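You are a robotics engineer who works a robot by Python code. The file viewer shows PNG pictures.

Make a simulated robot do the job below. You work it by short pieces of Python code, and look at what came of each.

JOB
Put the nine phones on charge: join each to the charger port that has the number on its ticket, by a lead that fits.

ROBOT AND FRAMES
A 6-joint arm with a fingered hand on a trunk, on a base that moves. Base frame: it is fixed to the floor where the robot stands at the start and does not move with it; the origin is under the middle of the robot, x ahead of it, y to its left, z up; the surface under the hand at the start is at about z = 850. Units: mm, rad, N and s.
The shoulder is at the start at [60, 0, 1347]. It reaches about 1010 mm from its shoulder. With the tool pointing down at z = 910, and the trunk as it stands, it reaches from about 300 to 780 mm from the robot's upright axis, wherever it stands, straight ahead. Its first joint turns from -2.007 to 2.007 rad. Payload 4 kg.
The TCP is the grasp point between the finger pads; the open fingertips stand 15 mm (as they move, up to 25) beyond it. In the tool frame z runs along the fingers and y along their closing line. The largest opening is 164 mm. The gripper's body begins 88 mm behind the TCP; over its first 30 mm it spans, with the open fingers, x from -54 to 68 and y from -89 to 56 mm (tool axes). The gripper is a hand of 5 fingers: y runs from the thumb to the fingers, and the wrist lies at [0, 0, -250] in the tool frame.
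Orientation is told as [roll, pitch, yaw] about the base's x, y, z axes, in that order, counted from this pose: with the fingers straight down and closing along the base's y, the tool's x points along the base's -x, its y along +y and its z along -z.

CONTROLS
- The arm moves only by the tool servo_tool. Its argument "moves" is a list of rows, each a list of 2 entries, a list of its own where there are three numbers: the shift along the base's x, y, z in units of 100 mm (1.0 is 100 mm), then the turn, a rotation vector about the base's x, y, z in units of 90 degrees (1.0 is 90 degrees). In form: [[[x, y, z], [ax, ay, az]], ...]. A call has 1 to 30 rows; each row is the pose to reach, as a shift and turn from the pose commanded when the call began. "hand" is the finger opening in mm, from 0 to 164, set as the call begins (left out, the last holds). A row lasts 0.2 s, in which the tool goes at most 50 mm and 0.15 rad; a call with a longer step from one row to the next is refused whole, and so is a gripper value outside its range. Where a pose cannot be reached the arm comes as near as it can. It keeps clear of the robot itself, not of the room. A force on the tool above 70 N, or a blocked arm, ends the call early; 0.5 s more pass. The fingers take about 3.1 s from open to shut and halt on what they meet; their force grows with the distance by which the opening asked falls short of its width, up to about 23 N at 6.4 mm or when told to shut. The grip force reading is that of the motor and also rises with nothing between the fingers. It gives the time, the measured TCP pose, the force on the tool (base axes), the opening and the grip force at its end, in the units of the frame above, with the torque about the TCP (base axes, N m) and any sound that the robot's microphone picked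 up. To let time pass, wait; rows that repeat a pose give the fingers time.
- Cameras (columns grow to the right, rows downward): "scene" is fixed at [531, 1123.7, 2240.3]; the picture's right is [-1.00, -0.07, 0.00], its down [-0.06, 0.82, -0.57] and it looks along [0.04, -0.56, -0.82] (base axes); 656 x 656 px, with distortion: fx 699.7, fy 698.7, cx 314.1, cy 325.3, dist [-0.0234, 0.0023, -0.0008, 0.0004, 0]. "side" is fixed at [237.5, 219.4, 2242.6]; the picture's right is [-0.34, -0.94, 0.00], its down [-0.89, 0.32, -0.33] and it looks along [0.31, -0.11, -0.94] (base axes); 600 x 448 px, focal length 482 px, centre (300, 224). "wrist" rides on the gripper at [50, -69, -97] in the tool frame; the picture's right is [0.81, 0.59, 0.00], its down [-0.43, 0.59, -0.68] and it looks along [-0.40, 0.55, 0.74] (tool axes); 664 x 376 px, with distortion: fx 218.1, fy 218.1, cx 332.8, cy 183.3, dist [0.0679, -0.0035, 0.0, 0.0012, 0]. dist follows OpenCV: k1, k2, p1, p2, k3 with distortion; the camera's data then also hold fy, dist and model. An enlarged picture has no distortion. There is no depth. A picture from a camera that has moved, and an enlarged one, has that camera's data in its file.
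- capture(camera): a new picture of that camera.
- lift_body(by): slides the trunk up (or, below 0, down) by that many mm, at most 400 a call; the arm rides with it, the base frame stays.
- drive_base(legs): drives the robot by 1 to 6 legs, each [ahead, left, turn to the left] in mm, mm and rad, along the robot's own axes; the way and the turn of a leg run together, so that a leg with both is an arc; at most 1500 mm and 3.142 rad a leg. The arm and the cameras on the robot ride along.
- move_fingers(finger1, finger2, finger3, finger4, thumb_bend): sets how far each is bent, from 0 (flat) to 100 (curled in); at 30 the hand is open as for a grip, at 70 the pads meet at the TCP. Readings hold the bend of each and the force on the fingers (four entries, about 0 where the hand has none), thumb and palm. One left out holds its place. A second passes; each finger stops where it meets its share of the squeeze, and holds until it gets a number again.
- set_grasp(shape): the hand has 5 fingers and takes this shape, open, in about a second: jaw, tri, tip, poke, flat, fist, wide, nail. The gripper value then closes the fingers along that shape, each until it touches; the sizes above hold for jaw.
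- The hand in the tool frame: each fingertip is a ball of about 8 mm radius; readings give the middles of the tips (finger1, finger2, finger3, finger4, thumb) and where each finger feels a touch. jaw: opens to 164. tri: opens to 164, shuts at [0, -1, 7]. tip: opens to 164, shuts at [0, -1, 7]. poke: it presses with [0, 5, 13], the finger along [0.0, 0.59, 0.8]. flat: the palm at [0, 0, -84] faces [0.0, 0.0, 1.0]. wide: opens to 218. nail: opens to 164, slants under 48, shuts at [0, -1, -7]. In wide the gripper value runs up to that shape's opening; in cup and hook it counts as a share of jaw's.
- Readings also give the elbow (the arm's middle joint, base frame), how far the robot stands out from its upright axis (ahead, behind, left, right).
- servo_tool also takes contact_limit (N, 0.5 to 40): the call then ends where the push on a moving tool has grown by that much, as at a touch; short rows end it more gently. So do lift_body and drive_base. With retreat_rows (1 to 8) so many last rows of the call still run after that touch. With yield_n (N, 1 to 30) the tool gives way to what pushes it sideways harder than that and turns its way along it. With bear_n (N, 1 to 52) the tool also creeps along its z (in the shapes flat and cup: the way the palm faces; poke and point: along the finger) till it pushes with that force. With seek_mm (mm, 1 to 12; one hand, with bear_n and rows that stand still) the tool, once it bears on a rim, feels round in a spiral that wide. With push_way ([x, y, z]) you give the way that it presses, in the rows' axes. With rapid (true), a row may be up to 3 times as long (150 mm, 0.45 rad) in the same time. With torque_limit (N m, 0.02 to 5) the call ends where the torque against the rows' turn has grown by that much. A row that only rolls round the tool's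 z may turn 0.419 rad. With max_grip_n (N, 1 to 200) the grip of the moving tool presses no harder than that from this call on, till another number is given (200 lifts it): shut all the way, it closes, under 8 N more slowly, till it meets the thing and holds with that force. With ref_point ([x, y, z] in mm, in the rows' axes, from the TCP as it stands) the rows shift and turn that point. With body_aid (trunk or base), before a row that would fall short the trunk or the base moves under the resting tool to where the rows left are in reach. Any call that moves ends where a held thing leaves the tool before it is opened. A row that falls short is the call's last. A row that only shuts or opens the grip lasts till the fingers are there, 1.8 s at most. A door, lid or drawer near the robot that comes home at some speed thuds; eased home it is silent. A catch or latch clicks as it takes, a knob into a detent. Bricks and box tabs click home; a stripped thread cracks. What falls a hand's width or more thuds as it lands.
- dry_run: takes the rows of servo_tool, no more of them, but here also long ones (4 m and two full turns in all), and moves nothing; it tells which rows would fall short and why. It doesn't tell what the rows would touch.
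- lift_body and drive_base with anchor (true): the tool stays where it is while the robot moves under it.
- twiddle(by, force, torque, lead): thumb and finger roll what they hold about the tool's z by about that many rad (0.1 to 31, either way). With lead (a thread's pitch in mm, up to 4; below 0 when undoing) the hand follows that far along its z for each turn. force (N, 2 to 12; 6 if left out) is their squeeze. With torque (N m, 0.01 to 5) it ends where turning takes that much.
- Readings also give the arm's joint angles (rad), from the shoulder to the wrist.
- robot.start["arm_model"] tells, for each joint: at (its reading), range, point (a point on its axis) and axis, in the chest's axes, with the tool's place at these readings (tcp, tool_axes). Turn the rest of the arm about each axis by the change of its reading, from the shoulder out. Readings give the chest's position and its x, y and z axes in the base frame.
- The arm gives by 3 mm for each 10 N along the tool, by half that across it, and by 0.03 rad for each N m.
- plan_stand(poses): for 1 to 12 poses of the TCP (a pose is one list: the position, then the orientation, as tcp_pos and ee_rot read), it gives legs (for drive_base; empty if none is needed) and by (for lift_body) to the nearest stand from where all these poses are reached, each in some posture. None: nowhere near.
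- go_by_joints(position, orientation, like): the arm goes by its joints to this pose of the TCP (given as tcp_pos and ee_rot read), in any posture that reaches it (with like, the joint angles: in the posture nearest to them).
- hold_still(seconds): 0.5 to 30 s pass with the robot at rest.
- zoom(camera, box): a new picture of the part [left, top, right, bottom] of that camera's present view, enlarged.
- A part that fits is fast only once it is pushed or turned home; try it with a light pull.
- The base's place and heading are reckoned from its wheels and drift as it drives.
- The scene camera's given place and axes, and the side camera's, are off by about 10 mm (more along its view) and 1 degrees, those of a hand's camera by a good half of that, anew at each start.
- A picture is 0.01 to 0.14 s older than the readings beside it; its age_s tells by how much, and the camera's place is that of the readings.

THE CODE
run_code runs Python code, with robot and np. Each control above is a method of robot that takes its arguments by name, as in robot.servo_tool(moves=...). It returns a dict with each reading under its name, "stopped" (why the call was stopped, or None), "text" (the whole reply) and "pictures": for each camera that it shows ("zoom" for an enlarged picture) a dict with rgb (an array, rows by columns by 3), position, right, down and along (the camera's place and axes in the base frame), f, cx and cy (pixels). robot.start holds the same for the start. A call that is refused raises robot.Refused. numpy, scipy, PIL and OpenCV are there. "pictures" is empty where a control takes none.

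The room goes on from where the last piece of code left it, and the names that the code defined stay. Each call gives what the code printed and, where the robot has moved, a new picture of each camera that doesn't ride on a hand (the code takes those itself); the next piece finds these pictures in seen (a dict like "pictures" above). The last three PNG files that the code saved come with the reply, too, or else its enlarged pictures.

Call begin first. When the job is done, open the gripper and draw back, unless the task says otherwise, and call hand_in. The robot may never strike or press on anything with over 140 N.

Request:
begin()

```text
The code runs in /workdir/runs/start0.
time: 0.0
tcp_pos: [516.5, -51.5, 1243.4]
ee_rot: [0.0, 0.0, 0.002]
wrist_force: [0.3, -0.4, 0.4]
ft_torque: [0.0, 0.03, 0.01]
grip_width: 164.1
finger_force: 0.0
shape: jaw
bend: [30.0, 30.0, 30.0, 30.0, 30.0]
finger forces: [0.1, 0.0, 0.0, 0.1, 0.0, 0.0]
fingertips: [[84.7, -27.1, 7.3], [53.1, 73.6, 6.8], [-52.3, 73.6, 7.2], [-85.1, -28.9, 7.1], [-0.6, -89.9, 6.8]]
joint angles: [0.113, 0.178, 0.0, 1.983, 0.002, 0.979, -1.688]
elbow: [158.3, -12.5, 1687.1]
trunk travel left (down, up): [-875.0, 115.0]
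robot x, y, heading: [-0.9, -1.9, -0.004]
stands out: [614.0, 308.0, 308.0, 308.0]
chest position: [0.9, 0.6, 1347.5]
chest axes: [[1.0, 0.0, -0.0011], [0.0, 1.0, -0.0007], [0.0011, 0.0007, 1.0]]
at 0 s; pictures: scene, side
```

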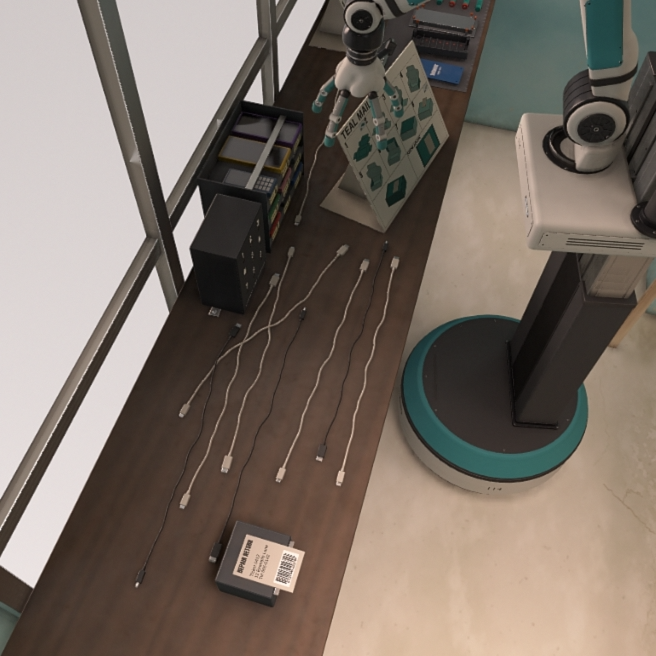

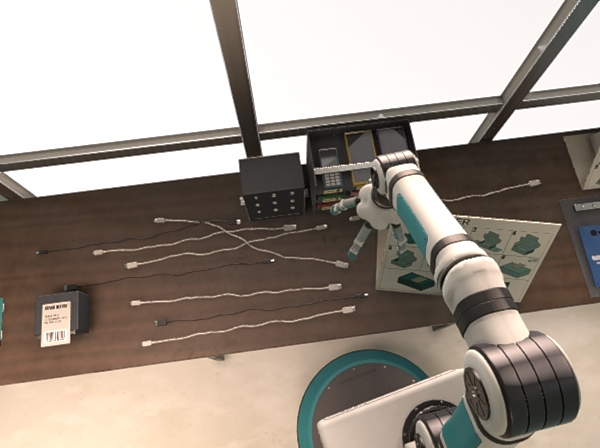

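```python
import numpy as np, cv2, json
from PIL import Image
print({k:(v if k!='pictures' else list(v.keys())) for k,v in robot.start.items() if k!='text'})
for k,p in robot.start['pictures'].items():
    print(k,{a:b for a,b in p.items() if a!='rgb'})
r=robot.zoom(camera='scene',box=[180,90,330,330])
Image.fromarray(r['pictures']['zoom']['rgb']).save('a.png')
print({a:b for a,b in r['pictures']['zoom'].items() if a!='rgb'}, r['pictures']['zoom']['rgb'].shape)
r=robot.zoom(camera='side',box=[230,110,430,250])
Image.fromarray(r['pictures']['zoom']['rgb']).save('b.png')
r=robot.capture(camera='wrist')
Image.fromarray(r['pictures']['wrist']['rgb']).save('c.png')
print({a:b for a,b in r['pictures']['wrist'].items() if a!='rgb'})
```

```text
{'stopped': None, 'time': 0.0, 'tcp_pos': [516.5, -51.5, 1243.4], 'ee_rot': [0.0, 0.0, 0.002], 'wrist_force': [0.3, -0.4, 0.4], 'ft_torque': [0.0, 0.03, 0.01], 'grip_width': 164.1, 'finger_force': 0.0, 'shape': 'jaw', 'bend': [30.0, 30.0, 30.0, 30.0, 30.0], 'finger forces': [0.1, 0.0, 0.0, 0.1, 0.0, 0.0], 'fingertips': [[84.7, -27.1, 7.3], [53.1, 73.6, 6.8], [-52.3, 73.6, 7.2], [-85.1, -28.9, 7.1], [-0.6, -89.9, 6.8]], 'joint angles': [0.113, 0.178, 0.0, 1.983, 0.002, 0.979, -1.688], 'elbow': [158.3, -12.5, 1687.1], 'trunk travel left (down, up)': [-875.0, 115.0], 'robot x, y, heading': [-0.9, -1.9, -0.004], 'stands out': [614.0, 308.0, 308.0, 308.0], 'chest position': [0.9, 0.6, 1347.5], 'chest axes': [[1.0, 0.0, -0.0011], [0.0, 1.0, -0.0007], [0.0011, 0.0007, 1.0]], 'pictures': ['scene', 'wrist', 'side'], 'arm_model': {'at': [0.11397, 0.17872, 0.0, 1.98304, 0.00105, 0.97965, -1.68686], 'range': [[-1.95477, 1.95477], [-0.31416, 2.70526], [0.0, 0.0], [0.03491, 2.56563], [-2.86234, 2.86234], [-1.41372, 1.41372], [-3.00197, 3.00197]], 'point':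 [[58.6, -0.8, -99.6], [58.5, -0.9, 0.4], [77.1, -3.1, 104.6], [158.5, -12.6, 340.7], [286.9, -27.3, 301.1], [513.8, -53.2, 148.2], [513.9, -53.1, 78.2]], 'axis': [[0.0011, 0.0007, -1.0], [0.1138, 0.9935, 0.0008], [0.0, 0.0, 0.0], [0.1138, 0.9935, 0.0008], [0.8257, -0.0941, -0.5563], [0.1144, 0.9934, 0.0017], [0.0015, 0.0015, -1.0]], 'slides': [False, False, False, False, False, False, False], 'tcp': [514.2, -52.8, -101.8], 'tool_axes': [[-1.0, -0.0015, -0.0015], [-0.0015, 1.0, 0.0015], [0.0015, 0.0015, -1.0]]}}
scene {'position': array([ 531. , 1123.7, 2240.3]), 'right': array([-0.9974, -0.0714,  0.    ]), 'down': array([-0.0589,  0.822 , -0.5665]), 'along': array([ 0.0405, -0.565 , -0.8241]), 'f': 699.7, 'cx': 314.1, 'cy': 325.3, 'fy': 698.7, 'dist': array([-0.0234,  0.0023, -0.0008,  0.0004,  0.    ]), 'model': 'radial', 'age_s': 0.085}
wrist {'position': array([ 466.7, -120.1, 1339.9]), 'right': array([-8.091e-01,  5.877e-01, -5.000e-04]), 'down': array([0.4319, 0.5952, 0.6776]), 'along': array([ 0.3986,  0.5481, -0.7354]), 'f': 218.1, 'cx': 332.8, 'cy': 183.3, 'fy': 218.1, 'dist': array([ 0.0679, -0.0035,  0.    ,  0.0012,  0.    ]), 'model': 'radial', 'age_s': 0.021}
side {'position': array([ 237.5,  219.4, 2242.6]), 'right': array([-0.3373, -0.9414,  0.    ]), 'down': array([-0.8884,  0.3183, -0.3308]), 'along': array([ 0.3114, -0.1116, -0.9437]), 'f': 481.8, 'cx': 300.0, 'cy': 224.0, 'age_s': 0.054}
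{'position': array([ 531. , 1123.7, 2240.3]), 'right': array([-0.9974, -0.0714,  0.    ]), 'down': array([-0.0589,  0.822 , -0.5665]), 'along': array([ 0.0405, -0.565 , -0.8241]), 'f': 1904.6, 'cx': 489.3, 'cy': 643.1, 'age_s': 0.085} (656, 656, 3)
{'position': array([ 466.7, -120.1, 1339.9]), 'right': array([-8.091e-01,  5.877e-01, -5.000e-04]), 'down': array([0.4319, 0.5952, 0.6776]), 'along': array([ 0.3986,  0.5481, -0.7354]), 'f': 218.1, 'cx': 332.8, 'cy': 183.3, 'fy': 218.1, 'dist': array([ 0.0679, -0.0035,  0.    ,  0.0012,  0.    ]), 'model': 'radial', 'age_s': 0.021}
at 0 s; pictures: a.png, b.png, c.png
```

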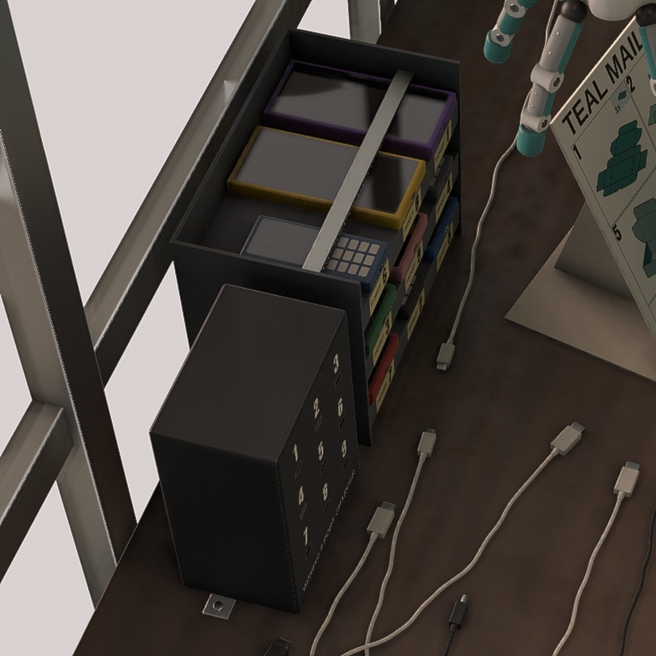

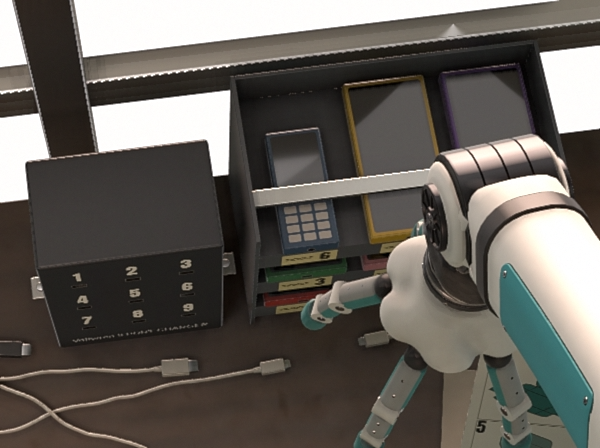

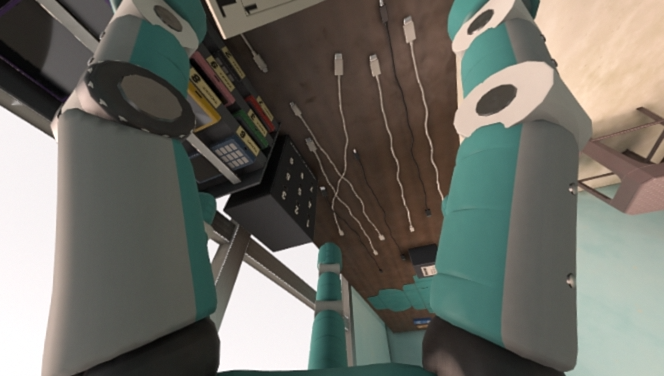

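```python
import time
def save(p,name):
    Image.fromarray(p['rgb'] if isinstance(p,dict) else p).save(name)
def zoom(cam,box,name=None):
    p=robot.zoom(camera=cam,box=[int(b) for b in box])['pictures']['zoom']
    if name: save(p,name)
    return p
def cap(cam,name=None):
    p=robot.capture(camera=cam)['pictures'][cam]
    if name: save(p,name)
    return p
def Kd(p):
    K=np.array([[p['f'],0,p['cx']],[0,p.get('fy',p['f']),p['cy']],[0,0,1.]])
    d=np.array(p.get('dist',np.zeros(5)),float)
    return K,d
def Rc(p): return np.array([p['right'],p['down'],p['along']],float)
def ray(p,u,v):
    K,d=Kd(p)
    n=cv2.undistortPointsIter(np.array([[[u,v]]],float),K,d,None,None,(cv2.TERM_CRITERIA_COUNT|cv2.TERM_CRITERIA_EPS,50,1e-9))[0,0]
    r=Rc(p).T@np.array([n[0],n[1],1.]); return np.array(p['position'],float), r/np.linalg.norm(r)
def onz(p,u,v,z):
    o,r=ray(p,u,v); return o+r*(z-o[2])/r[2]
def onx(p,u,v,x):
    o,r=ray(p,u,v); return o+r*(x-o[0])/r[0]
def proj(p,P):
    K,d=Kd(p); P=np.atleast_2d(np.array(P,float))
    Q=(P-np.array(p['position']))@Rc(p).T
    return cv2.projectPoints(Q,np.zeros(3),np.zeros(3),K,d)[0][:,0,:]
def tri(obs):
    A=np.zeros((3,3));b=np.zeros(3);rs=[]
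    for p,u,v in obs:
        o,r=ray(p,u,v);M=np.eye(3)-np.outer(r,r);A+=M;b+=M@o;rs.append((o,M))
    X=np.linalg.solve(A,b)
    return X,[round(float(np.linalg.norm(M@(X-o))),1) for o,M in rs]
np.set_printoptions(precision=2,suppress=True)
z1=zoom('scene',[220,200,410,390],'a.png')
z2=zoom('scene',[120,390,360,630],'b.png')
z3=zoom('side',[420,140,570,250],'c.png')
```

```text
at 0 s; pictures: a.png, b.png, c.png
```

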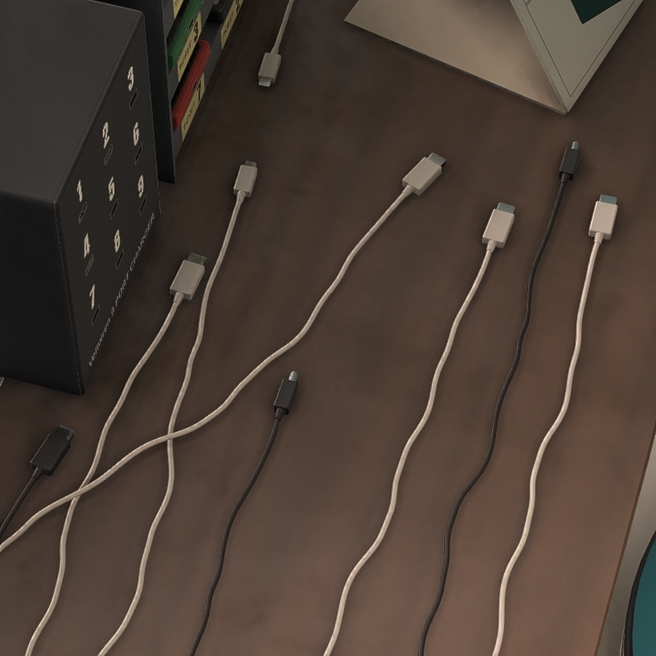

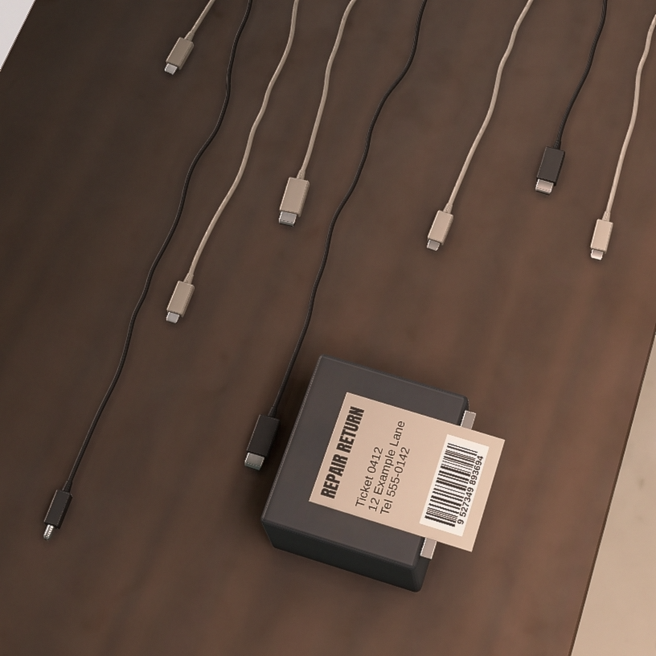

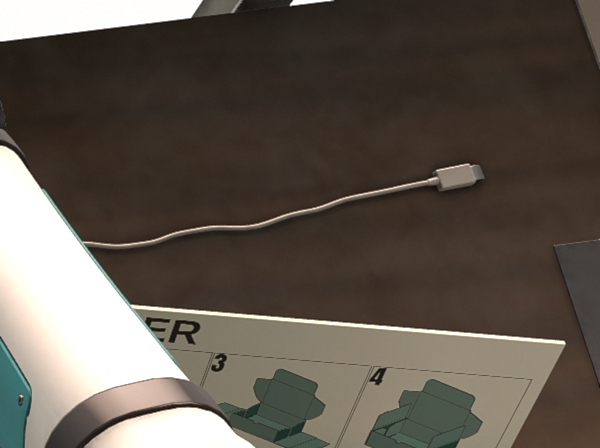

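```python
S=robot.start['pictures']
for n,(u,v) in dict(smallA=(268,68),b=(245,178),c=(187,277),d=(423,175),e=(498,227),f=(569,162),g=(603,217),h=(284,396),i=(52,450)).items():
    print(n,onz(z1,u,v,854))
for n,(u,v) in dict(a=(178,53),b=(294,195),c=(180,297),d=(262,435),e=(56,508),f=(440,226),g=(549,164),h=(601,235)).items():
    print(n,onz(z2,u,v,854))
print(onz(z3,455,177,854))
# triangulation of plugs
pairs={'d':((343,249),(341,264)),'e':((364,265),(334,287)),'g':((395,262),(347,309)),'b':((290,252),(321,227)),'c':((274,280),(289,228)),
'g2':((340,477),(147,343)),'e2':((280,474),(136,302)),'i2':((140,575),(42,252)),'c2':((227,462),(132,265)),
'chg_tl_front':((237,259),(244,198)),'chg_tr_front':((262,204),(304,189)),'chg_tl_back':((190,249),(239,161)),'chg_tr_back':((217,194),(299,154))}
for k,(a,b) in pairs.items(): print(k,tri([(S['scene'],*a),(S['side'],*b)]))
z4=zoom('side',[360,190,570,340],'a.png')
z5=zoom('scene',[300,20,480,240],'b.png')
z6=zoom('side',[235,140,335,230],'c.png')
```

```text
smallA [ 667.86 -167.07  854.  ]
b [675.62 -54.14 854.  ]
c [709.33  43.1  854.  ]
d [542.18 -66.66 854.  ]
e [484.28 -20.19 854.  ]
f [432.7 -87.4 854. ]
g [406.72 -35.36 854.  ]
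h [630.05 144.24 854.  ]
i [787.   201.57 854.  ]
a [871.11 420.97 854.  ]
b [758.42 537.91 854.  ]
c [832.95 626.25 854.  ]
d [755.12 724.96 854.  ]
e [893.65 786.65 854.  ]
f [641.76 555.36 854.  ]
g [560.82 497.46 854.  ]
h [516.78 553.8  854.  ]
[ 575.5 -683.2  854. ]
d (array([531.49,  -8.54, 922.35]), [10.1, 10.1])
e (array([477.88,  32.85, 915.6 ]), [10.2, 10.2])
g (array([405.31,  23.07, 923.29]), [7.8, 7.8])
b (array([659.89,   3.43, 911.9 ]), [12.6, 12.6])
c (array([690.02,  92.3 , 909.36]), [13.2, 13.2])
g2 (array([509.63, 569.64, 883.7 ]), [8.5, 8.5])
e2 (array([632.01, 572.2 , 882.85]), [9.5, 9.5])
i2 (array([871.99, 796.58, 886.1 ]), [13.4, 13.4])
c2 (array([741.79, 556.85, 887.78]), [11.4, 11.4])
chg_tl_front (array([ 746.88,  191.33, 1098.42]), [16.0, 16.0])
chg_tr_front (array([ 711.92,   39.38, 1110.54]), [14.5, 14.5])
chg_tl_back (array([ 851.17,  172.23, 1099.58]), [15.3, 15.3])
chg_tr_back (array([ 814.22,   16.69, 1109.07]), [17.0, 17.0])
at 0 s; pictures: a.png, b.png, c.png
```

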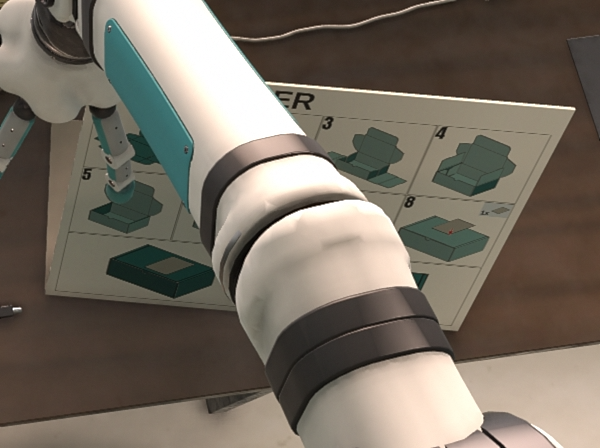

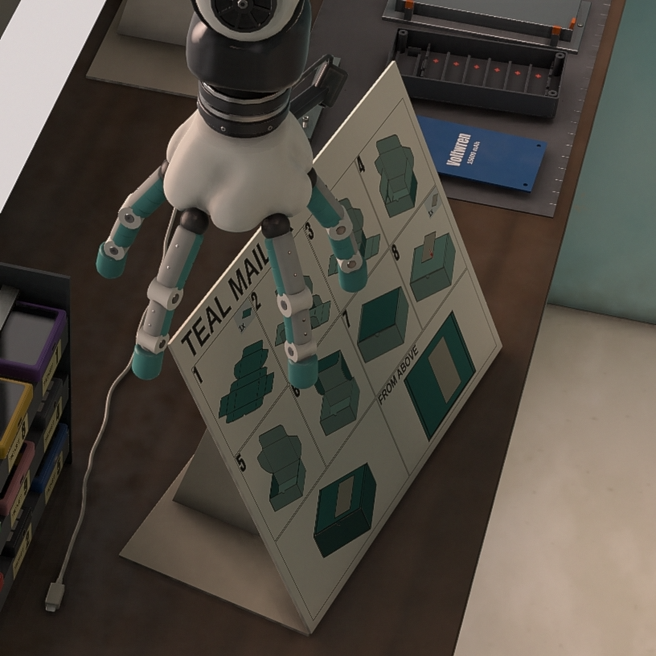

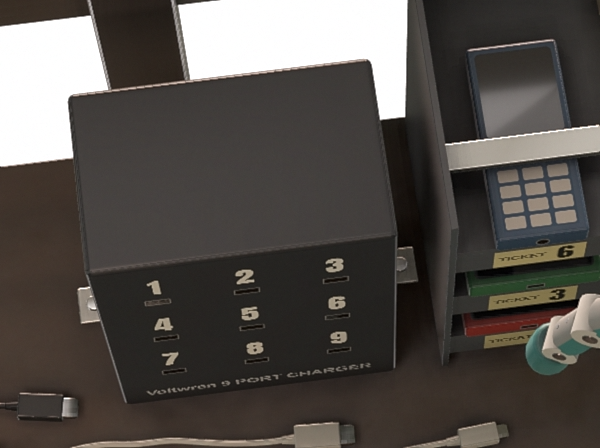

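```python
from scipy.spatial.transform import Rotation as Rot
R0=np.diag([-1.,1,-1])
last=dict(robot.start)
LOG=[]
def upd(r):
    global last
    if 'tcp_pos' in r: last=r
    return r
def rpy2R(e): return Rot.from_euler('xyz',e).as_matrix()@R0
def R2rpy(R): return Rot.from_matrix(R@R0.T).as_euler('xyz')
def pose(r=None):
    r=r or last
    return np.array(r['tcp_pos'],float),rpy2R(r['ee_rot'])
def rows_to(P,R,step=40,astep=0.12,p0=None,R0_=None,rep=0):
    p,Rr=pose()
    d=np.array(P,float)-p; w=Rot.from_matrix(R@Rr.T).as_rotvec()
    n=int(max(1,np.ceil(np.linalg.norm(d)/step),np.ceil(np.linalg.norm(w)/astep)))
    rows=[[(d*k/n/100).tolist(),(w*k/n/(np.pi/2)).tolist()] for k in range(1,n+1)]
    return rows+[rows[-1]]*rep
def brief(r=None):
    r=r or last
    return {k:r.get(k) for k in ['stopped','time','tcp_pos','ee_rot','wrist_force','grip_width','finger_force','finger forces']}
def goto(P,R=None,step=40,astep=0.12,**kw):
    if R is None: R=pose()[1]
    for it in range(10):
        rows=rows_to(P,R,step,astep)
        r=upd(robot.servo_tool(moves=rows[:30],**kw))
        if r['stopped']: print('STOP',r['stopped']); return r
        if len(rows)<=30: break
    p,Rr=pose()
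    e=np.linalg.norm(p-P); ea=np.linalg.norm(Rot.from_matrix(R@Rr.T).as_rotvec())
    if e>4 or ea>0.03: print('goto err',round(e,1),round(ea,3),r['text'][:300])
    return r
r=goto([500,250,1260],rpy2R([0,0,0]))
print(r['text'])
for sh in ['tip','tri','nail']:
    r=upd(robot.set_grasp(shape=sh)); print(sh,r['bend'],r['fingertips'])
    for w in [60,30,16,8,0]:
        r=upd(robot.servo_tool(moves=[[[0,0,0],[0,0,0]]]*2,hand=w)); print(' ',w,r['grip_width'],r['bend'],r['fingertips'])
        if w==16 and sh!='tri':
            c=proj(S['scene'],pose()[0]+[0,0,60])[0]
            zoom('scene',[c[0]-90,c[1]-90,c[0]+90,c[1]+90],sh+'.png')
            if sh=='nail': cap('wrist','c.png')
```

```text
time: 2.9
tcp_pos: [498.5, 252.0, 1260.2]
ee_rot: [0.0, 0.002, 0.002]
wrist_force: [-0.2, 0.0, 0.0]
ft_torque: [-0.02, -0.01, 0.03]
grip_width: 164.1
finger_force: 0.0
shape: jaw
bend: [30.0, 30.0, 30.0, 30.0, 30.0]
finger forces: [0.0, 0.0, 0.1, 0.0, 0.0, 0.1]
fingertips: [[84.7, -27.1, 7.3], [53.1, 73.6, 6.8], [-52.3, 73.6, 7.2], [-85.1, -28.9, 7.1], [-0.6, -89.9, 6.8]]
joint angles: [-0.518, 0.274, 0.0, 1.812, 0.002, 1.056, -1.056]
elbow: [177.2, 66.4, 1677.8]
joints allow a turn about the tool's z of: [4.014, -1.92]
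trunk travel left (down, up): [-875.0, 115.0]
robot x, y, heading: [-0.9, -1.9, -0.004]
stands out: [596.0, 308.0, 337.0, 308.0]
chest position: [1.6, 1.6, 1347.8]
chest axes: [[1.0, 0.0, -0.001], [0.0, 1.0, -0.0016], [0.001, 0.0016, 1.0]]
tip [0.0, 30.0, 30.0, 0.0, 26.0] [[110.9, -36.3, -9.2], [53.1, 73.6, 6.8], [-52.3, 73.6, 7.2], [-110.9, -36.1, -9.6], [-0.6, -89.9, 6.8]]
  60 59.1 [0.0, 55.0, 55.0, 0.0, 56.0] [[112.2, -37.3, -11.5], [22.0, 31.4, 7.6], [-22.8, 31.4, 7.2], [-113.2, -36.8, -11.3], [-0.1, -37.0, 7.3]]
  30 28.0 [0.0, 63.0, 63.0, 0.0, 63.0] [[110.5, -35.9, -9.1], [12.6, 18.2, 6.8], [-12.6, 18.5, 6.7], [-110.5, -35.6, -9.1], [0.3, -21.3, 7.2]]
  16 15.6 [0.0, 67.0, 67.0, 0.0, 66.0] [[112.8, -37.0, -10.9], [9.0, 12.9, 6.5], [-9.2, 13.3, 6.1], [-112.5, -37.3, -11.0], [0.0, -15.8, 7.0]]
  8 8.6 [8.0, 69.0, 69.0, 8.0, 68.0] [[108.5, -35.2, -6.9], [6.9, 8.5, 5.9], [-6.7, 8.8, 6.1], [-109.4, -35.7, -7.1], [-0.4, -11.0, 6.4]]
  0 0.0 [11.0, 68.0, 68.0, 11.0, 70.0] [[108.2, -34.6, -7.1], [5.6, 7.0, 7.6], [-6.5, 7.0, 8.4], [-108.0, -35.2, -7.0], [0.4, -0.9, 4.3]]
tri [0.0, 32.0, 32.0, 0.0, 32.0] [[112.0, -35.8, -10.3], [50.2, 69.2, 9.5], [-50.4, 69.5, 9.3], [-112.1, -36.2, -11.3], [0.1, -86.0, 7.8]]
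  60 60.8 [0.0, 56.0, 56.0, 0.0, 55.0] [[113.2, -36.9, -10.6], [22.0, 28.8, 6.1], [-21.7, 29.1, 6.2], [-113.2, -37.2, -10.9], [0.3, -38.6, 6.2]]
  30 30.2 [0.0, 63.0, 63.0, 0.0, 62.0] [[111.2, -35.6, -9.4], [14.4, 18.6, 7.0], [-12.2, 18.1, 6.5], [-111.0, -35.8, -8.8], [0.0, -22.2, 6.0]]
  16 16.8 [9.0, 68.0, 68.0, 8.0, 66.0] [[108.3, -35.5, -6.5], [7.6, 11.1, 5.9], [-8.6, 11.6, 5.6], [-109.4, -35.2, -7.3], [-0.2, -14.0, 5.2]]
  8 8.4 [0.0, 68.0, 68.0, 7.0, 68.0] [[111.6, -36.9, -9.1], [7.8, 9.8, 7.5], [-7.5, 10.3, 5.7], [-109.4, -35.2, -7.3], [-0.5, -11.3, 6.1]]
  0 0.0 [12.0, 69.0, 69.0, 13.0, 71.0] [[105.2, -33.7, -4.0], [6.2, 5.1, 9.0], [-6.0, 5.2, 7.3], [-104.9, -33.9, -3.7], [-0.4, -2.1, 3.5]]
nail [1.0, 32.0, 32.0, 2.0, 32.0] [[110.5, -36.0, -9.9], [50.7, 69.0, 9.1], [-51.5, 68.9, 8.2], [-109.5, -36.0, -8.2], [-0.4, -85.4, 9.5]]
  60 59.1 [0.0, 57.0, 57.0, 8.0, 49.0] [[111.7, -36.0, -10.8], [22.1, 31.1, -0.8], [-22.6, 30.1, -1.5], [-108.8, -34.3, -6.9], [-0.3, -37.5, -1.3]]
  30 30.2 [0.0, 68.0, 68.0, 3.0, 57.0] [[111.7, -36.0, -10.8], [14.1, 19.0, -7.0], [-14.8, 18.9, -7.5], [-110.0, -35.0, -7.8], [-0.4, -22.8, -7.5]]
  16 16.7 [0.0, 72.0, 73.0, 8.0, 60.0] [[110.4, -36.0, -9.3], [8.8, 11.7, -8.0], [-8.3, 11.6, -9.3], [-108.4, -35.2, -8.1], [-0.1, -15.3, -8.7]]
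  8 8.3 [0.0, 73.0, 73.0, 0.0, 62.0] [[110.4, -36.0, -9.3], [7.9, 10.6, -6.8], [-7.2, 9.8, -6.5], [-111.3, -35.7, -9.2], [0.2, -11.6, -6.9]]
  0 0.0 [13.0, 75.0, 75.0, 12.0, 90.0] [[104.7, -33.8, -4.2], [5.4, 4.9, -6.9], [-5.7, 5.1, -6.1], [-104.9, -33.5, -4.0], [0.2, -4.9, -7.7]]
at 31 s; pictures: scene, side, tip.png, nail.png, c.png
```

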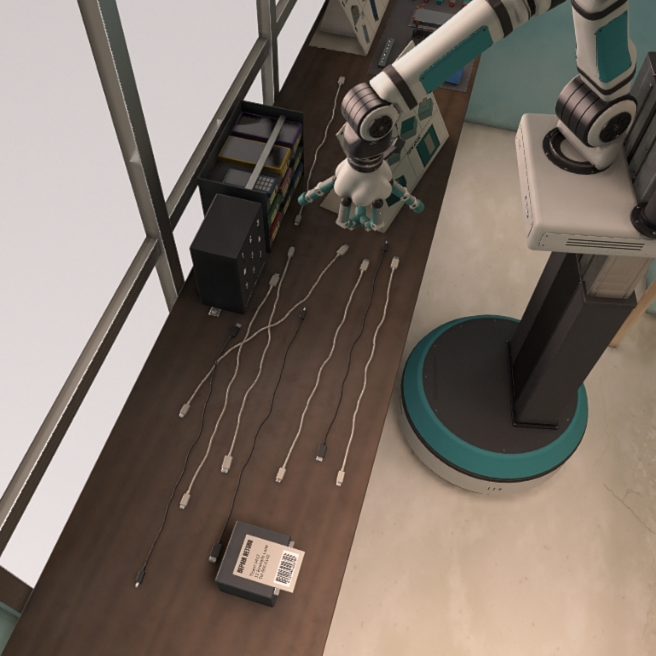

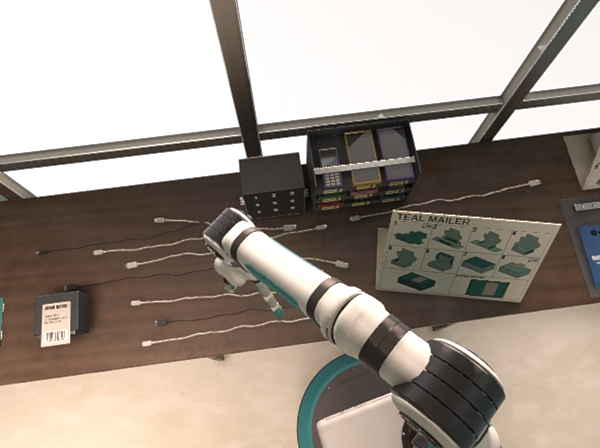

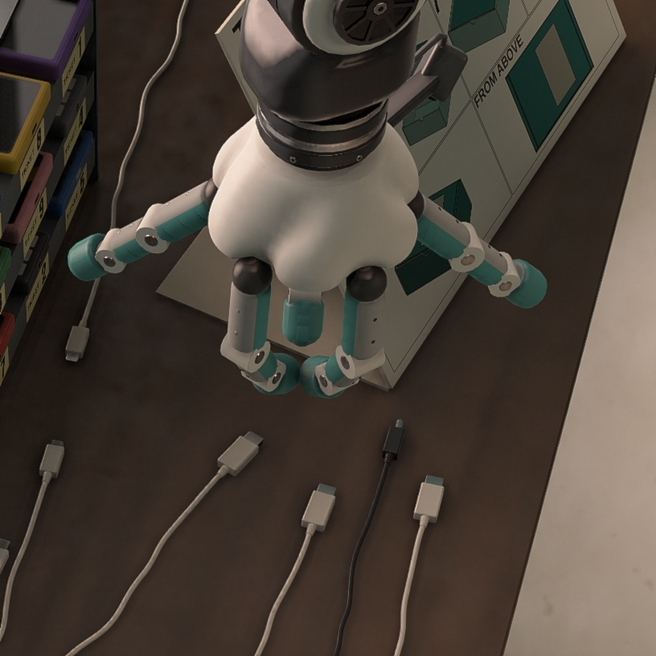

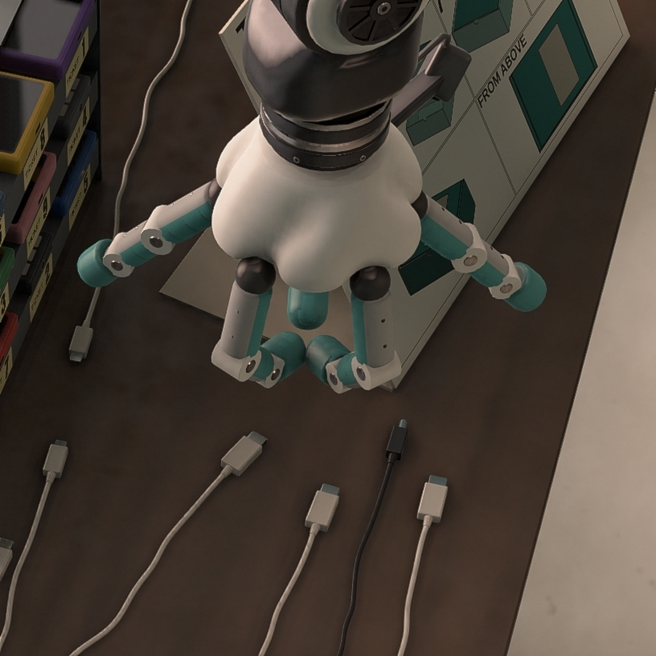

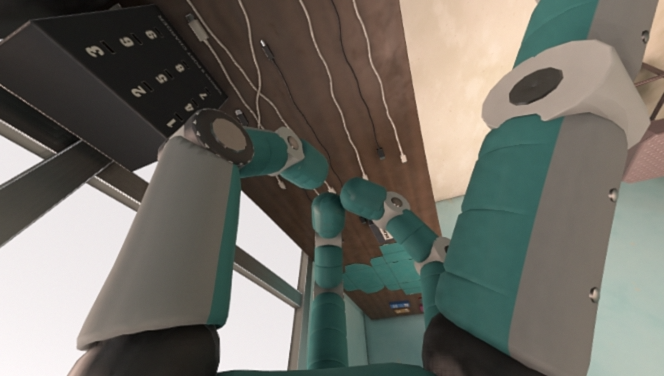

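```python
r=upd(robot.set_grasp(shape='jaw'))
def mf(**k):
    r=upd(robot.move_fingers(**k)); return r
def hz(name,cam='scene',half=80,dz=60):
    c=proj(S[cam],pose()[0]+[0,0,dz])[0]
    return zoom(cam,[c[0]-half,c[1]-half,c[0]+half,c[1]+half],name)
for b in [40,50,60,65,70,75,80,85,90,95,100]:
    r=mf(finger3=b); r=mf(finger3=b); t=np.array(r['fingertips'][2]); print(b,r['bend'],t,round(np.hypot(t[0],t[1]),1))
hz('a.png')
r=mf(finger1=100);r=mf(finger1=100);print(r['bend'],r['fingertips'],r['finger forces'])
r=mf(thumb_bend=100);r=mf(thumb_bend=100);print(r['bend'],r['fingertips'],r['finger forces'])
r=mf(finger2=66,finger4=66);r=mf(finger2=66,finger4=66);print(r['text'])
hz('b.png');cap('wrist','c.png')
```

```text
40 [29.0, 30.0, 40.0, 30.0, 30.0] [-40.6  55.9   6.8] 69.1
50 [29.0, 30.0, 50.0, 30.0, 30.0] [-28.8  40.    7. ] 49.3
60 [29.0, 30.0, 60.0, 30.0, 31.0] [-17.3  22.6   6.3] 28.5
65 [29.0, 30.0, 65.0, 30.0, 31.0] [-11.6  15.3   7.3] 19.2
70 [29.0, 30.0, 70.0, 30.0, 31.0] [-3.9  6.4  5.9] 7.5
75 [29.0, 30.0, 75.0, 30.0, 31.0] [0.5 0.  0. ] 0.5
80 [29.0, 30.0, 80.0, 30.0, 31.0] [ 3.6 -7.1 -8.1] 8.0
85 [29.0, 30.0, 85.0, 30.0, 31.0] [  7.6 -12.2 -17.2] 14.4
90 [29.0, 30.0, 90.0, 30.0, 31.0] [ 11.2 -15.1 -27.5] 18.8
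95 [29.0, 30.0, 95.0, 30.0, 31.0] [ 12.7 -15.9 -36.5] 20.3
100 [29.0, 30.0, 100.0, 30.0, 31.0] [ 13.2 -16.8 -46.6] 21.4
[77.0, 30.0, 100.0, 30.0, 31.0] [[-1.2, -0.4, -6.7], [53.4, 71.9, 6.1], [13.2, -16.8, -46.6], [-85.8, -27.6, 6.1], [0.1, -91.8, 5.8]] [0.0, 0.0, 0.0, 0.0, 0.0, 0.1]
[90.0, 30.0, 100.0, 30.0, 87.0] [[-14.1, 9.7, -28.8], [53.4, 71.9, 6.1], [14.2, -18.4, -54.4], [-85.8, -27.6, 6.1], [-0.4, 8.6, -11.3]] [0.0, 0.0, 0.0, 0.0, 0.0, 0.0]
time: 59.7
tcp_pos: [498.6, 251.1, 1259.9]
ee_rot: [0.0, 0.002, 0.002]
wrist_force: [-0.2, 0.6, 0.3]
mean force: [-0.04, 0.01, -0.28]
ft_torque: [0.01, -0.01, -0.01]
grip_width: 7.5
finger_force: 0.1
shape: fingers
bend: [90.0, 65.0, 100.0, 65.0, 84.0]
finger forces: [0.0, 0.0, 0.1, 0.1, 0.1, 0.1]
fingertips: [[-13.6, 12.1, -27.9], [10.2, 14.3, 6.9], [14.2, -18.4, -54.4], [-17.1, -6.0, 8.9], [0.5, 12.2, -11.2]]
joint angles: [-0.517, 0.272, 0.0, 1.815, 0.002, 1.054, -1.056]
elbow: [175.7, 66.7, 1675.0]
trunk travel left (down, up): [-875.0, 115.0]
robot x, y, heading: [-0.9, -1.9, -0.004]
stands out: [559.0, 308.0, 308.0, 308.0]
chest position: [1.7, 1.6, 1347.8]
chest axes: [[1.0, 0.0, -0.0011], [0.0, 1.0, -0.0017], [0.0011, 0.0017, 1.0]]
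at 60 s; pictures: scene, side, a.png, b.png, c.png
```

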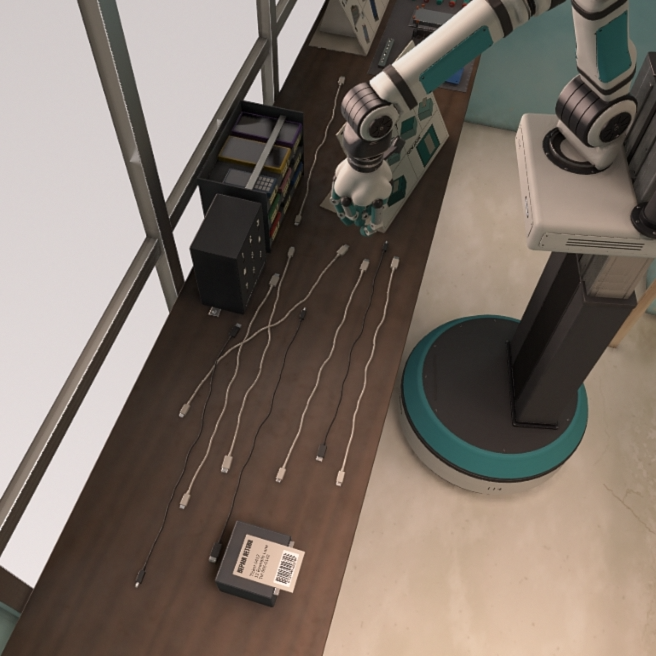

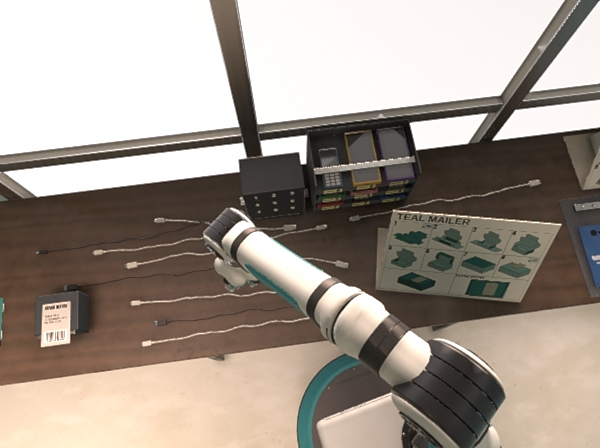

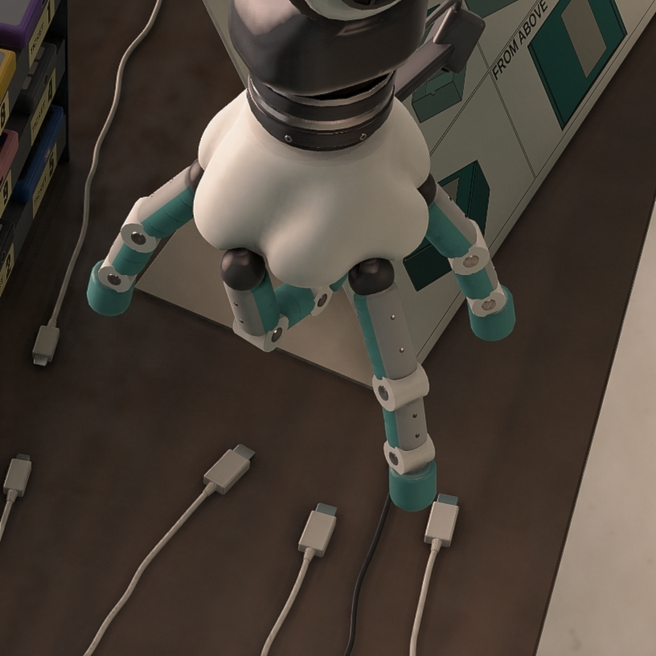

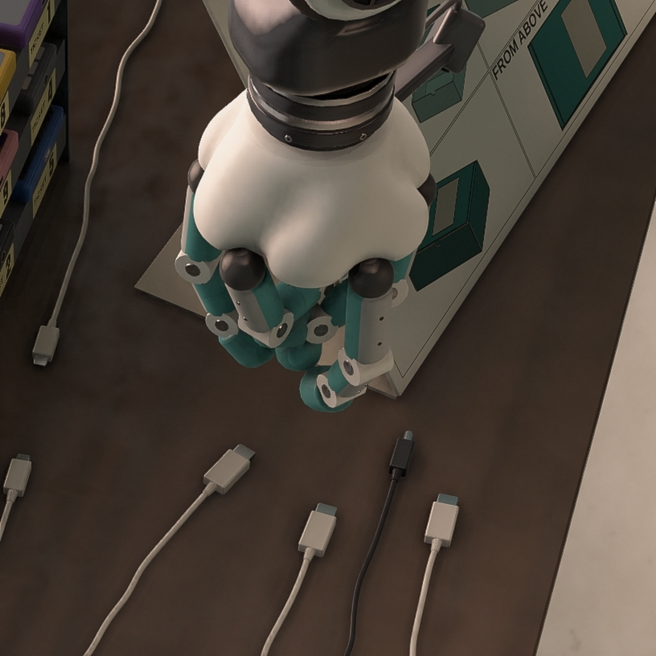

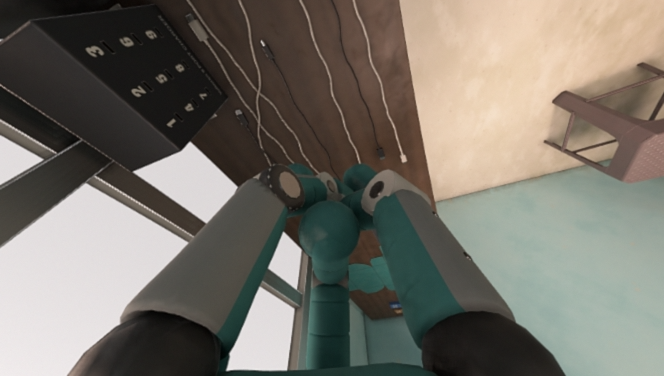

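```python
r=mf(finger2=0,finger4=0,thumb_bend=30); r=mf(finger1=30); r=mf(finger3=30)
r=mf(finger1=0,finger2=0,finger3=0,finger4=0,thumb_bend=0);r=mf(finger1=0,finger2=0,finger3=0,finger4=0,thumb_bend=0)
print(r['bend'],r['fingertips'])
pw=cap('wrist'); p,R=pose()
CT0=R.T@(pw['position']-p); CR0=Rc(pw)@R   # camera pos & axes(rows) in tool frame
print(CT0,CR0)
def lookpose(C,T,roll=0):
    C=np.array(C,float);a=np.array(T,float)-C;a/=np.linalg.norm(a)
    up=np.array([0,0,1.]);dn=up-a*(up@a);dn/=np.linalg.norm(dn)
    rt=np.cross(dn,a)
    M=np.array([rt,dn,a]); M=Rot.from_rotvec([0,0,roll]).as_matrix()@M
    R=M.T@CR0
    u,s,vt=np.linalg.svd(R);R=u@vt
    return C-R@CT0,R
def dry(P,R):
    p,Rr=pose(); d=np.array(P,float)-p; w=Rot.from_matrix(R@Rr.T).as_rotvec()
    n=10
    return robot.dry_run(moves=[[(d*k/n/100).tolist(),(w*k/n/(np.pi/2)).tolist()] for k in range(1,n+1)])['text']
P,R=lookpose([470,170,1200],[750,100,1000]);print(P,R2rpy(R));print(dry(P,R))
```

```text
[3.0, 6.0, 22.0, 0.0, 0.0] [[110.7, -36.4, -11.1], [69.2, 93.9, -10.0], [-59.0, 81.5, -0.4], [-111.8, -36.9, -11.2], [0.5, -118.8, -13.2]]
[ 50.13 -69.8  -96.6 ] [[ 0.81  0.59  0.  ]
 [-0.43  0.6  -0.68]
 [-0.4   0.55  0.74]]
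[ 571.97  145.06 1124.52] [ 0.18 -0.13 -1.2 ]
every row is in reach
fingertips at the last pose, as now bent (base frame): [[498.0, 233.0, 1115.0], [631.0, 243.0, 1143.0], [668.0, 120.0, 1148.0], [577.0, 27.0, 1144.0], [462.0, 99.0, 1117.0]]
at 66 s; pictures: scene, side
```

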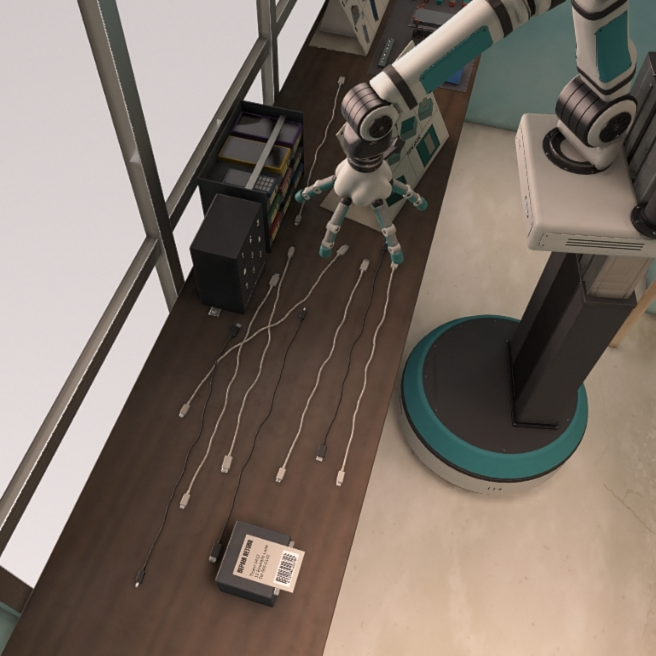

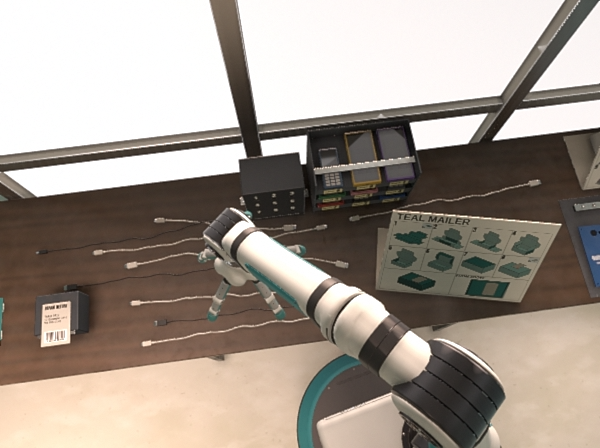

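```python
VIEWS={}
def snap(cam='wrist',box=None):
    r=robot.capture(camera=cam) if box is None else robot.zoom(camera=cam,box=[int(round(b)) for b in box])
    p=dict(r['pictures'][cam if box is None else 'zoom']); p['cam']=cam
    if 'tcp_pos' in r: p['tp'],p['tR']=pose(r)
    else: p['tp'],p['tR']=pose()
    return p
def zat(P,hw,cam='wrist',full=None):
    full=full or snap(cam); c=proj(full,P)[0]; H,W=full['rgb'].shape[:2]
    hh=hw*H/W
    x0=np.clip(c[0]-hw,0,W-2*hw);y0=np.clip(c[1]-hh,0,H-2*hh)
    return snap(cam,[x0,y0,x0+2*hw,y0+2*hh])
r=goto(P,R)
f=snap();save(f,'a.png')
za=zat([745,120,980],110,full=f);save(za,'b.png')
zb=zat([680,-130,980],110,full=f);save(zb,'c.png')
VIEWS['v1']=[f,za,zb]
print({k:v for k,v in za.items() if k!='rgb'},brief())
print(robot.capture(camera='wrist')['text'])
```

```text
goto err 4.1 0.006 time: 68.9
tcp_pos: [572.1, 144.9, 1128.6]
ee_rot: [0.177, -0.133, -1.202]
wrist_force: [0.4, 0.6, 0.4]
ft_torque: [-0.04, 0.0, 0.02]
grip_width: 124.2
finger_force: 0.0
shape: fingers
bend: [3.0, 6.0, 0.0, 0.0, 0.0]
finger forces: [0.0, 0.0, 0.1, 0.0, 0.1, 0.1]
fingertips: [[110.7, -36.4, -11.1], [
{'position': array([ 471.2,  170.6, 1203.3]), 'right': array([ 0.25,  0.97, -0.  ]), 'down': array([ 0.55, -0.14,  0.82]), 'along': array([ 0.8 , -0.2 , -0.57]), 'f': 661.7, 'cx': 300.1, 'cy': 235.4, 'age_s': 0.021, 'cam': 'wrist', 'tp': array([ 572.1,  144.9, 1128.6]), 'tR': array([[-0.36,  0.91,  0.21],
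       [ 0.92,  0.38, -0.06],
       [-0.13,  0.17, -0.98]])} {'stopped': None, 'time': 68.9, 'tcp_pos': [572.1, 144.9, 1128.6], 'ee_rot': [0.177, -0.133, -1.202], 'wrist_force': [0.4, 0.6, 0.4], 'grip_width': 124.2, 'finger_force': 0.0, 'finger forces': [0.0, 0.0, 0.1, 0.0, 0.1, 0.1]}
taken
at 69 s; pictures: scene, side, a.png, b.png, c.png
```

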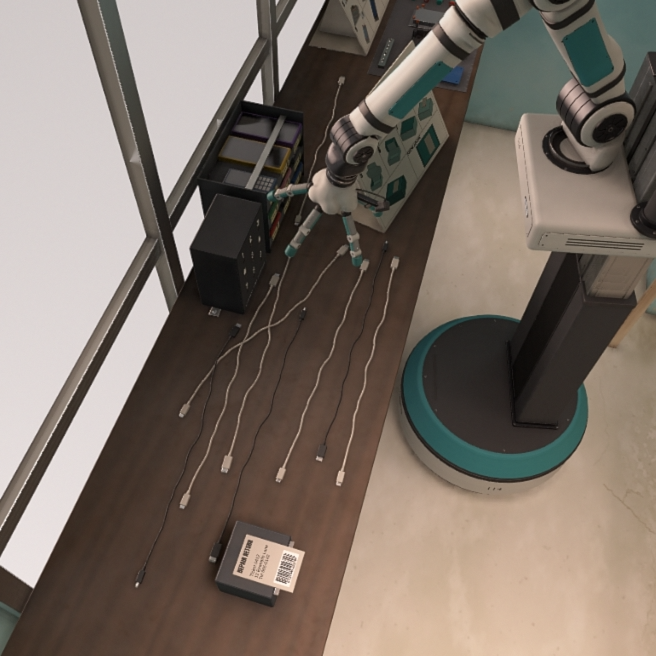

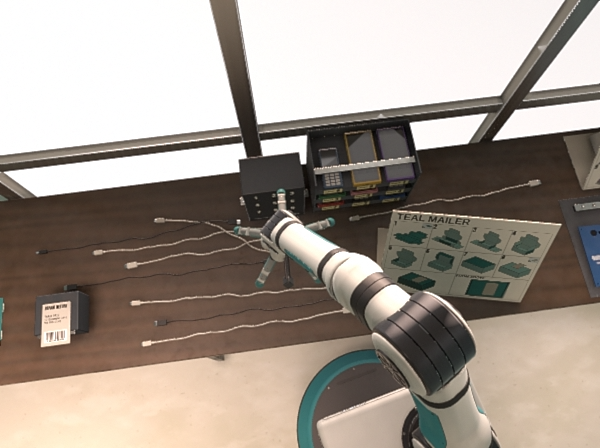

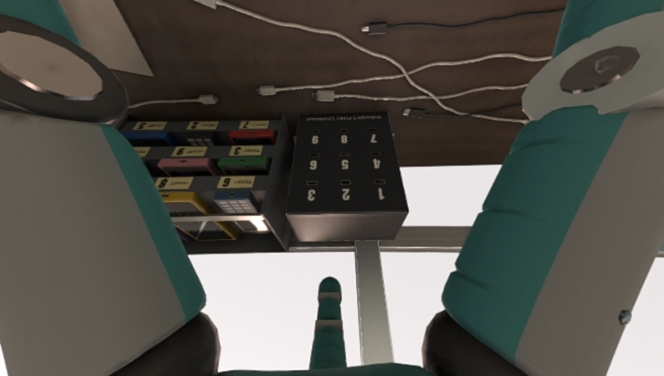

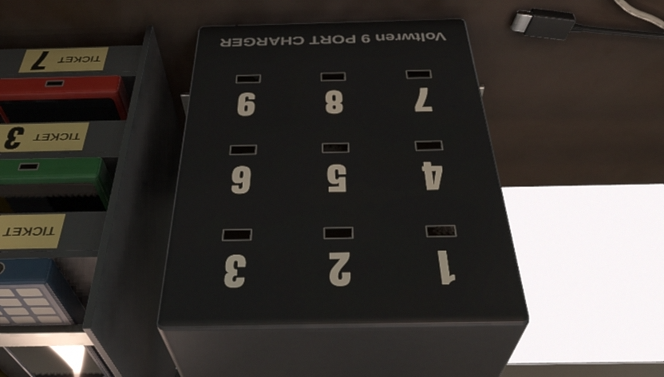

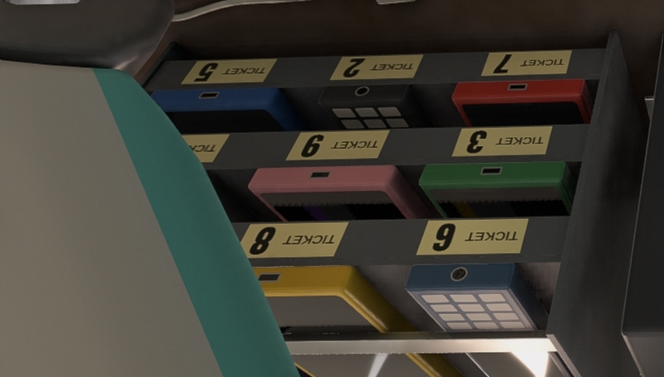

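```python
for k,(a,b) in {'sTL':((338,141),(394,211)),'sTR':((413,41),(560,223)),'sBL':((385,231),(381,289)),'sBR':((450,136),(519,301))}.items():
    print(k,tri([(S['scene'],*a),(S['side'],*b)]))
def survey(name,C,T,roll=0,targets=([745,120,980],[680,-130,980]),hws=(110,110)):
    P,R=lookpose(C,T,roll); print(name,P,R2rpy(R))
    t=dry(P,R); print(t)
    if 'every row' not in t: return
    goto(P,R); upd(robot.hold_still(seconds=0.6))
    f=snap(); L=[f]+[zat(t,h,full=f) for t,h in zip(targets,hws)]
    VIEWS[name]=L; return L
def flip(p): return np.ascontiguousarray(p['rgb'][::-1,::-1])
L=survey('v2',[450,230,1080],[720,30,970]);save(np.vstack([flip(x) for x in L]),'a.png')
L=survey('v3',[480,380,1150],[740,80,970],0.3);save(np.vstack([flip(x) for x in L]),'b.png')
```

```text
sTL (array([ 559.75, -138.37, 1150.79]), [7.4, 7.4])
sTR (array([ 389.66, -470.72, 1198.73]), [7.3, 7.3])
sBL (array([428.6 , -90.24, 907.23]), [9.2, 9.2])
sBR (array([ 262.59, -414.92,  952.35]), [4.5, 4.5])
v2 [ 548.48  157.72 1037.64] [ 0.43 -0.29 -1.64]
every row is in reach
fingertips at the last pose, as now bent (base frame): [[519.0, 264.0, 998.0], [636.0, 230.0, 1061.0], [627.0, 99.0, 1102.0], [503.0, 50.0, 1061.0], [435.0, 154.0, 998.0]]
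goto err 4.3 0.006 time: 70.4
tcp_pos: [547.8, 154.6, 1034.7]
ee_rot: [0.428, -0.286, -1.643]
wrist_force: [0.3, -0.5, 0.1]
ft_torque: [0.02, -0.02, -0.02]
grip_width: 124.2
finger_force: 0.1
shape: fingers
bend: [3.0, 6.0, 0.0, 0.0, 0.0]
finger forces: [0.1, 0.0, 0.0, 0.1, 0.1, 0.0]
fingertips: [[110.7, -36.4, -11.1]
v3 [ 556.37  291.65 1094.51] [ 0.15 -0.44 -1.65]
every row is in reach
fingertips at the last pose, as now bent (base frame): [[529.0, 399.0, 1051.0], [655.0, 358.0, 1086.0], [645.0, 235.0, 1147.0], [511.0, 198.0, 1147.0], [438.0, 301.0, 1090.0]]
goto err 4.1 0.008 time: 72.2
tcp_pos: [554.7, 295.4, 1095.0]
ee_rot: [0.149, -0.451, -1.654]
wrist_force: [-0.1, -0.3, 0.7]
ft_torque: [0.01, 0.0, 0.04]
grip_width: 124.2
finger_force: 0.0
shape: fingers
bend: [3.0, 6.0, 0.0, 0.0, 0.0]
finger forces: [0.0, 0.0, 0.0, 0.1, 0.0, 0.0]
fingertips: [[110.7, -36.4, -11.1],
at 73 s; pictures: scene, side, a.png, b.png
```

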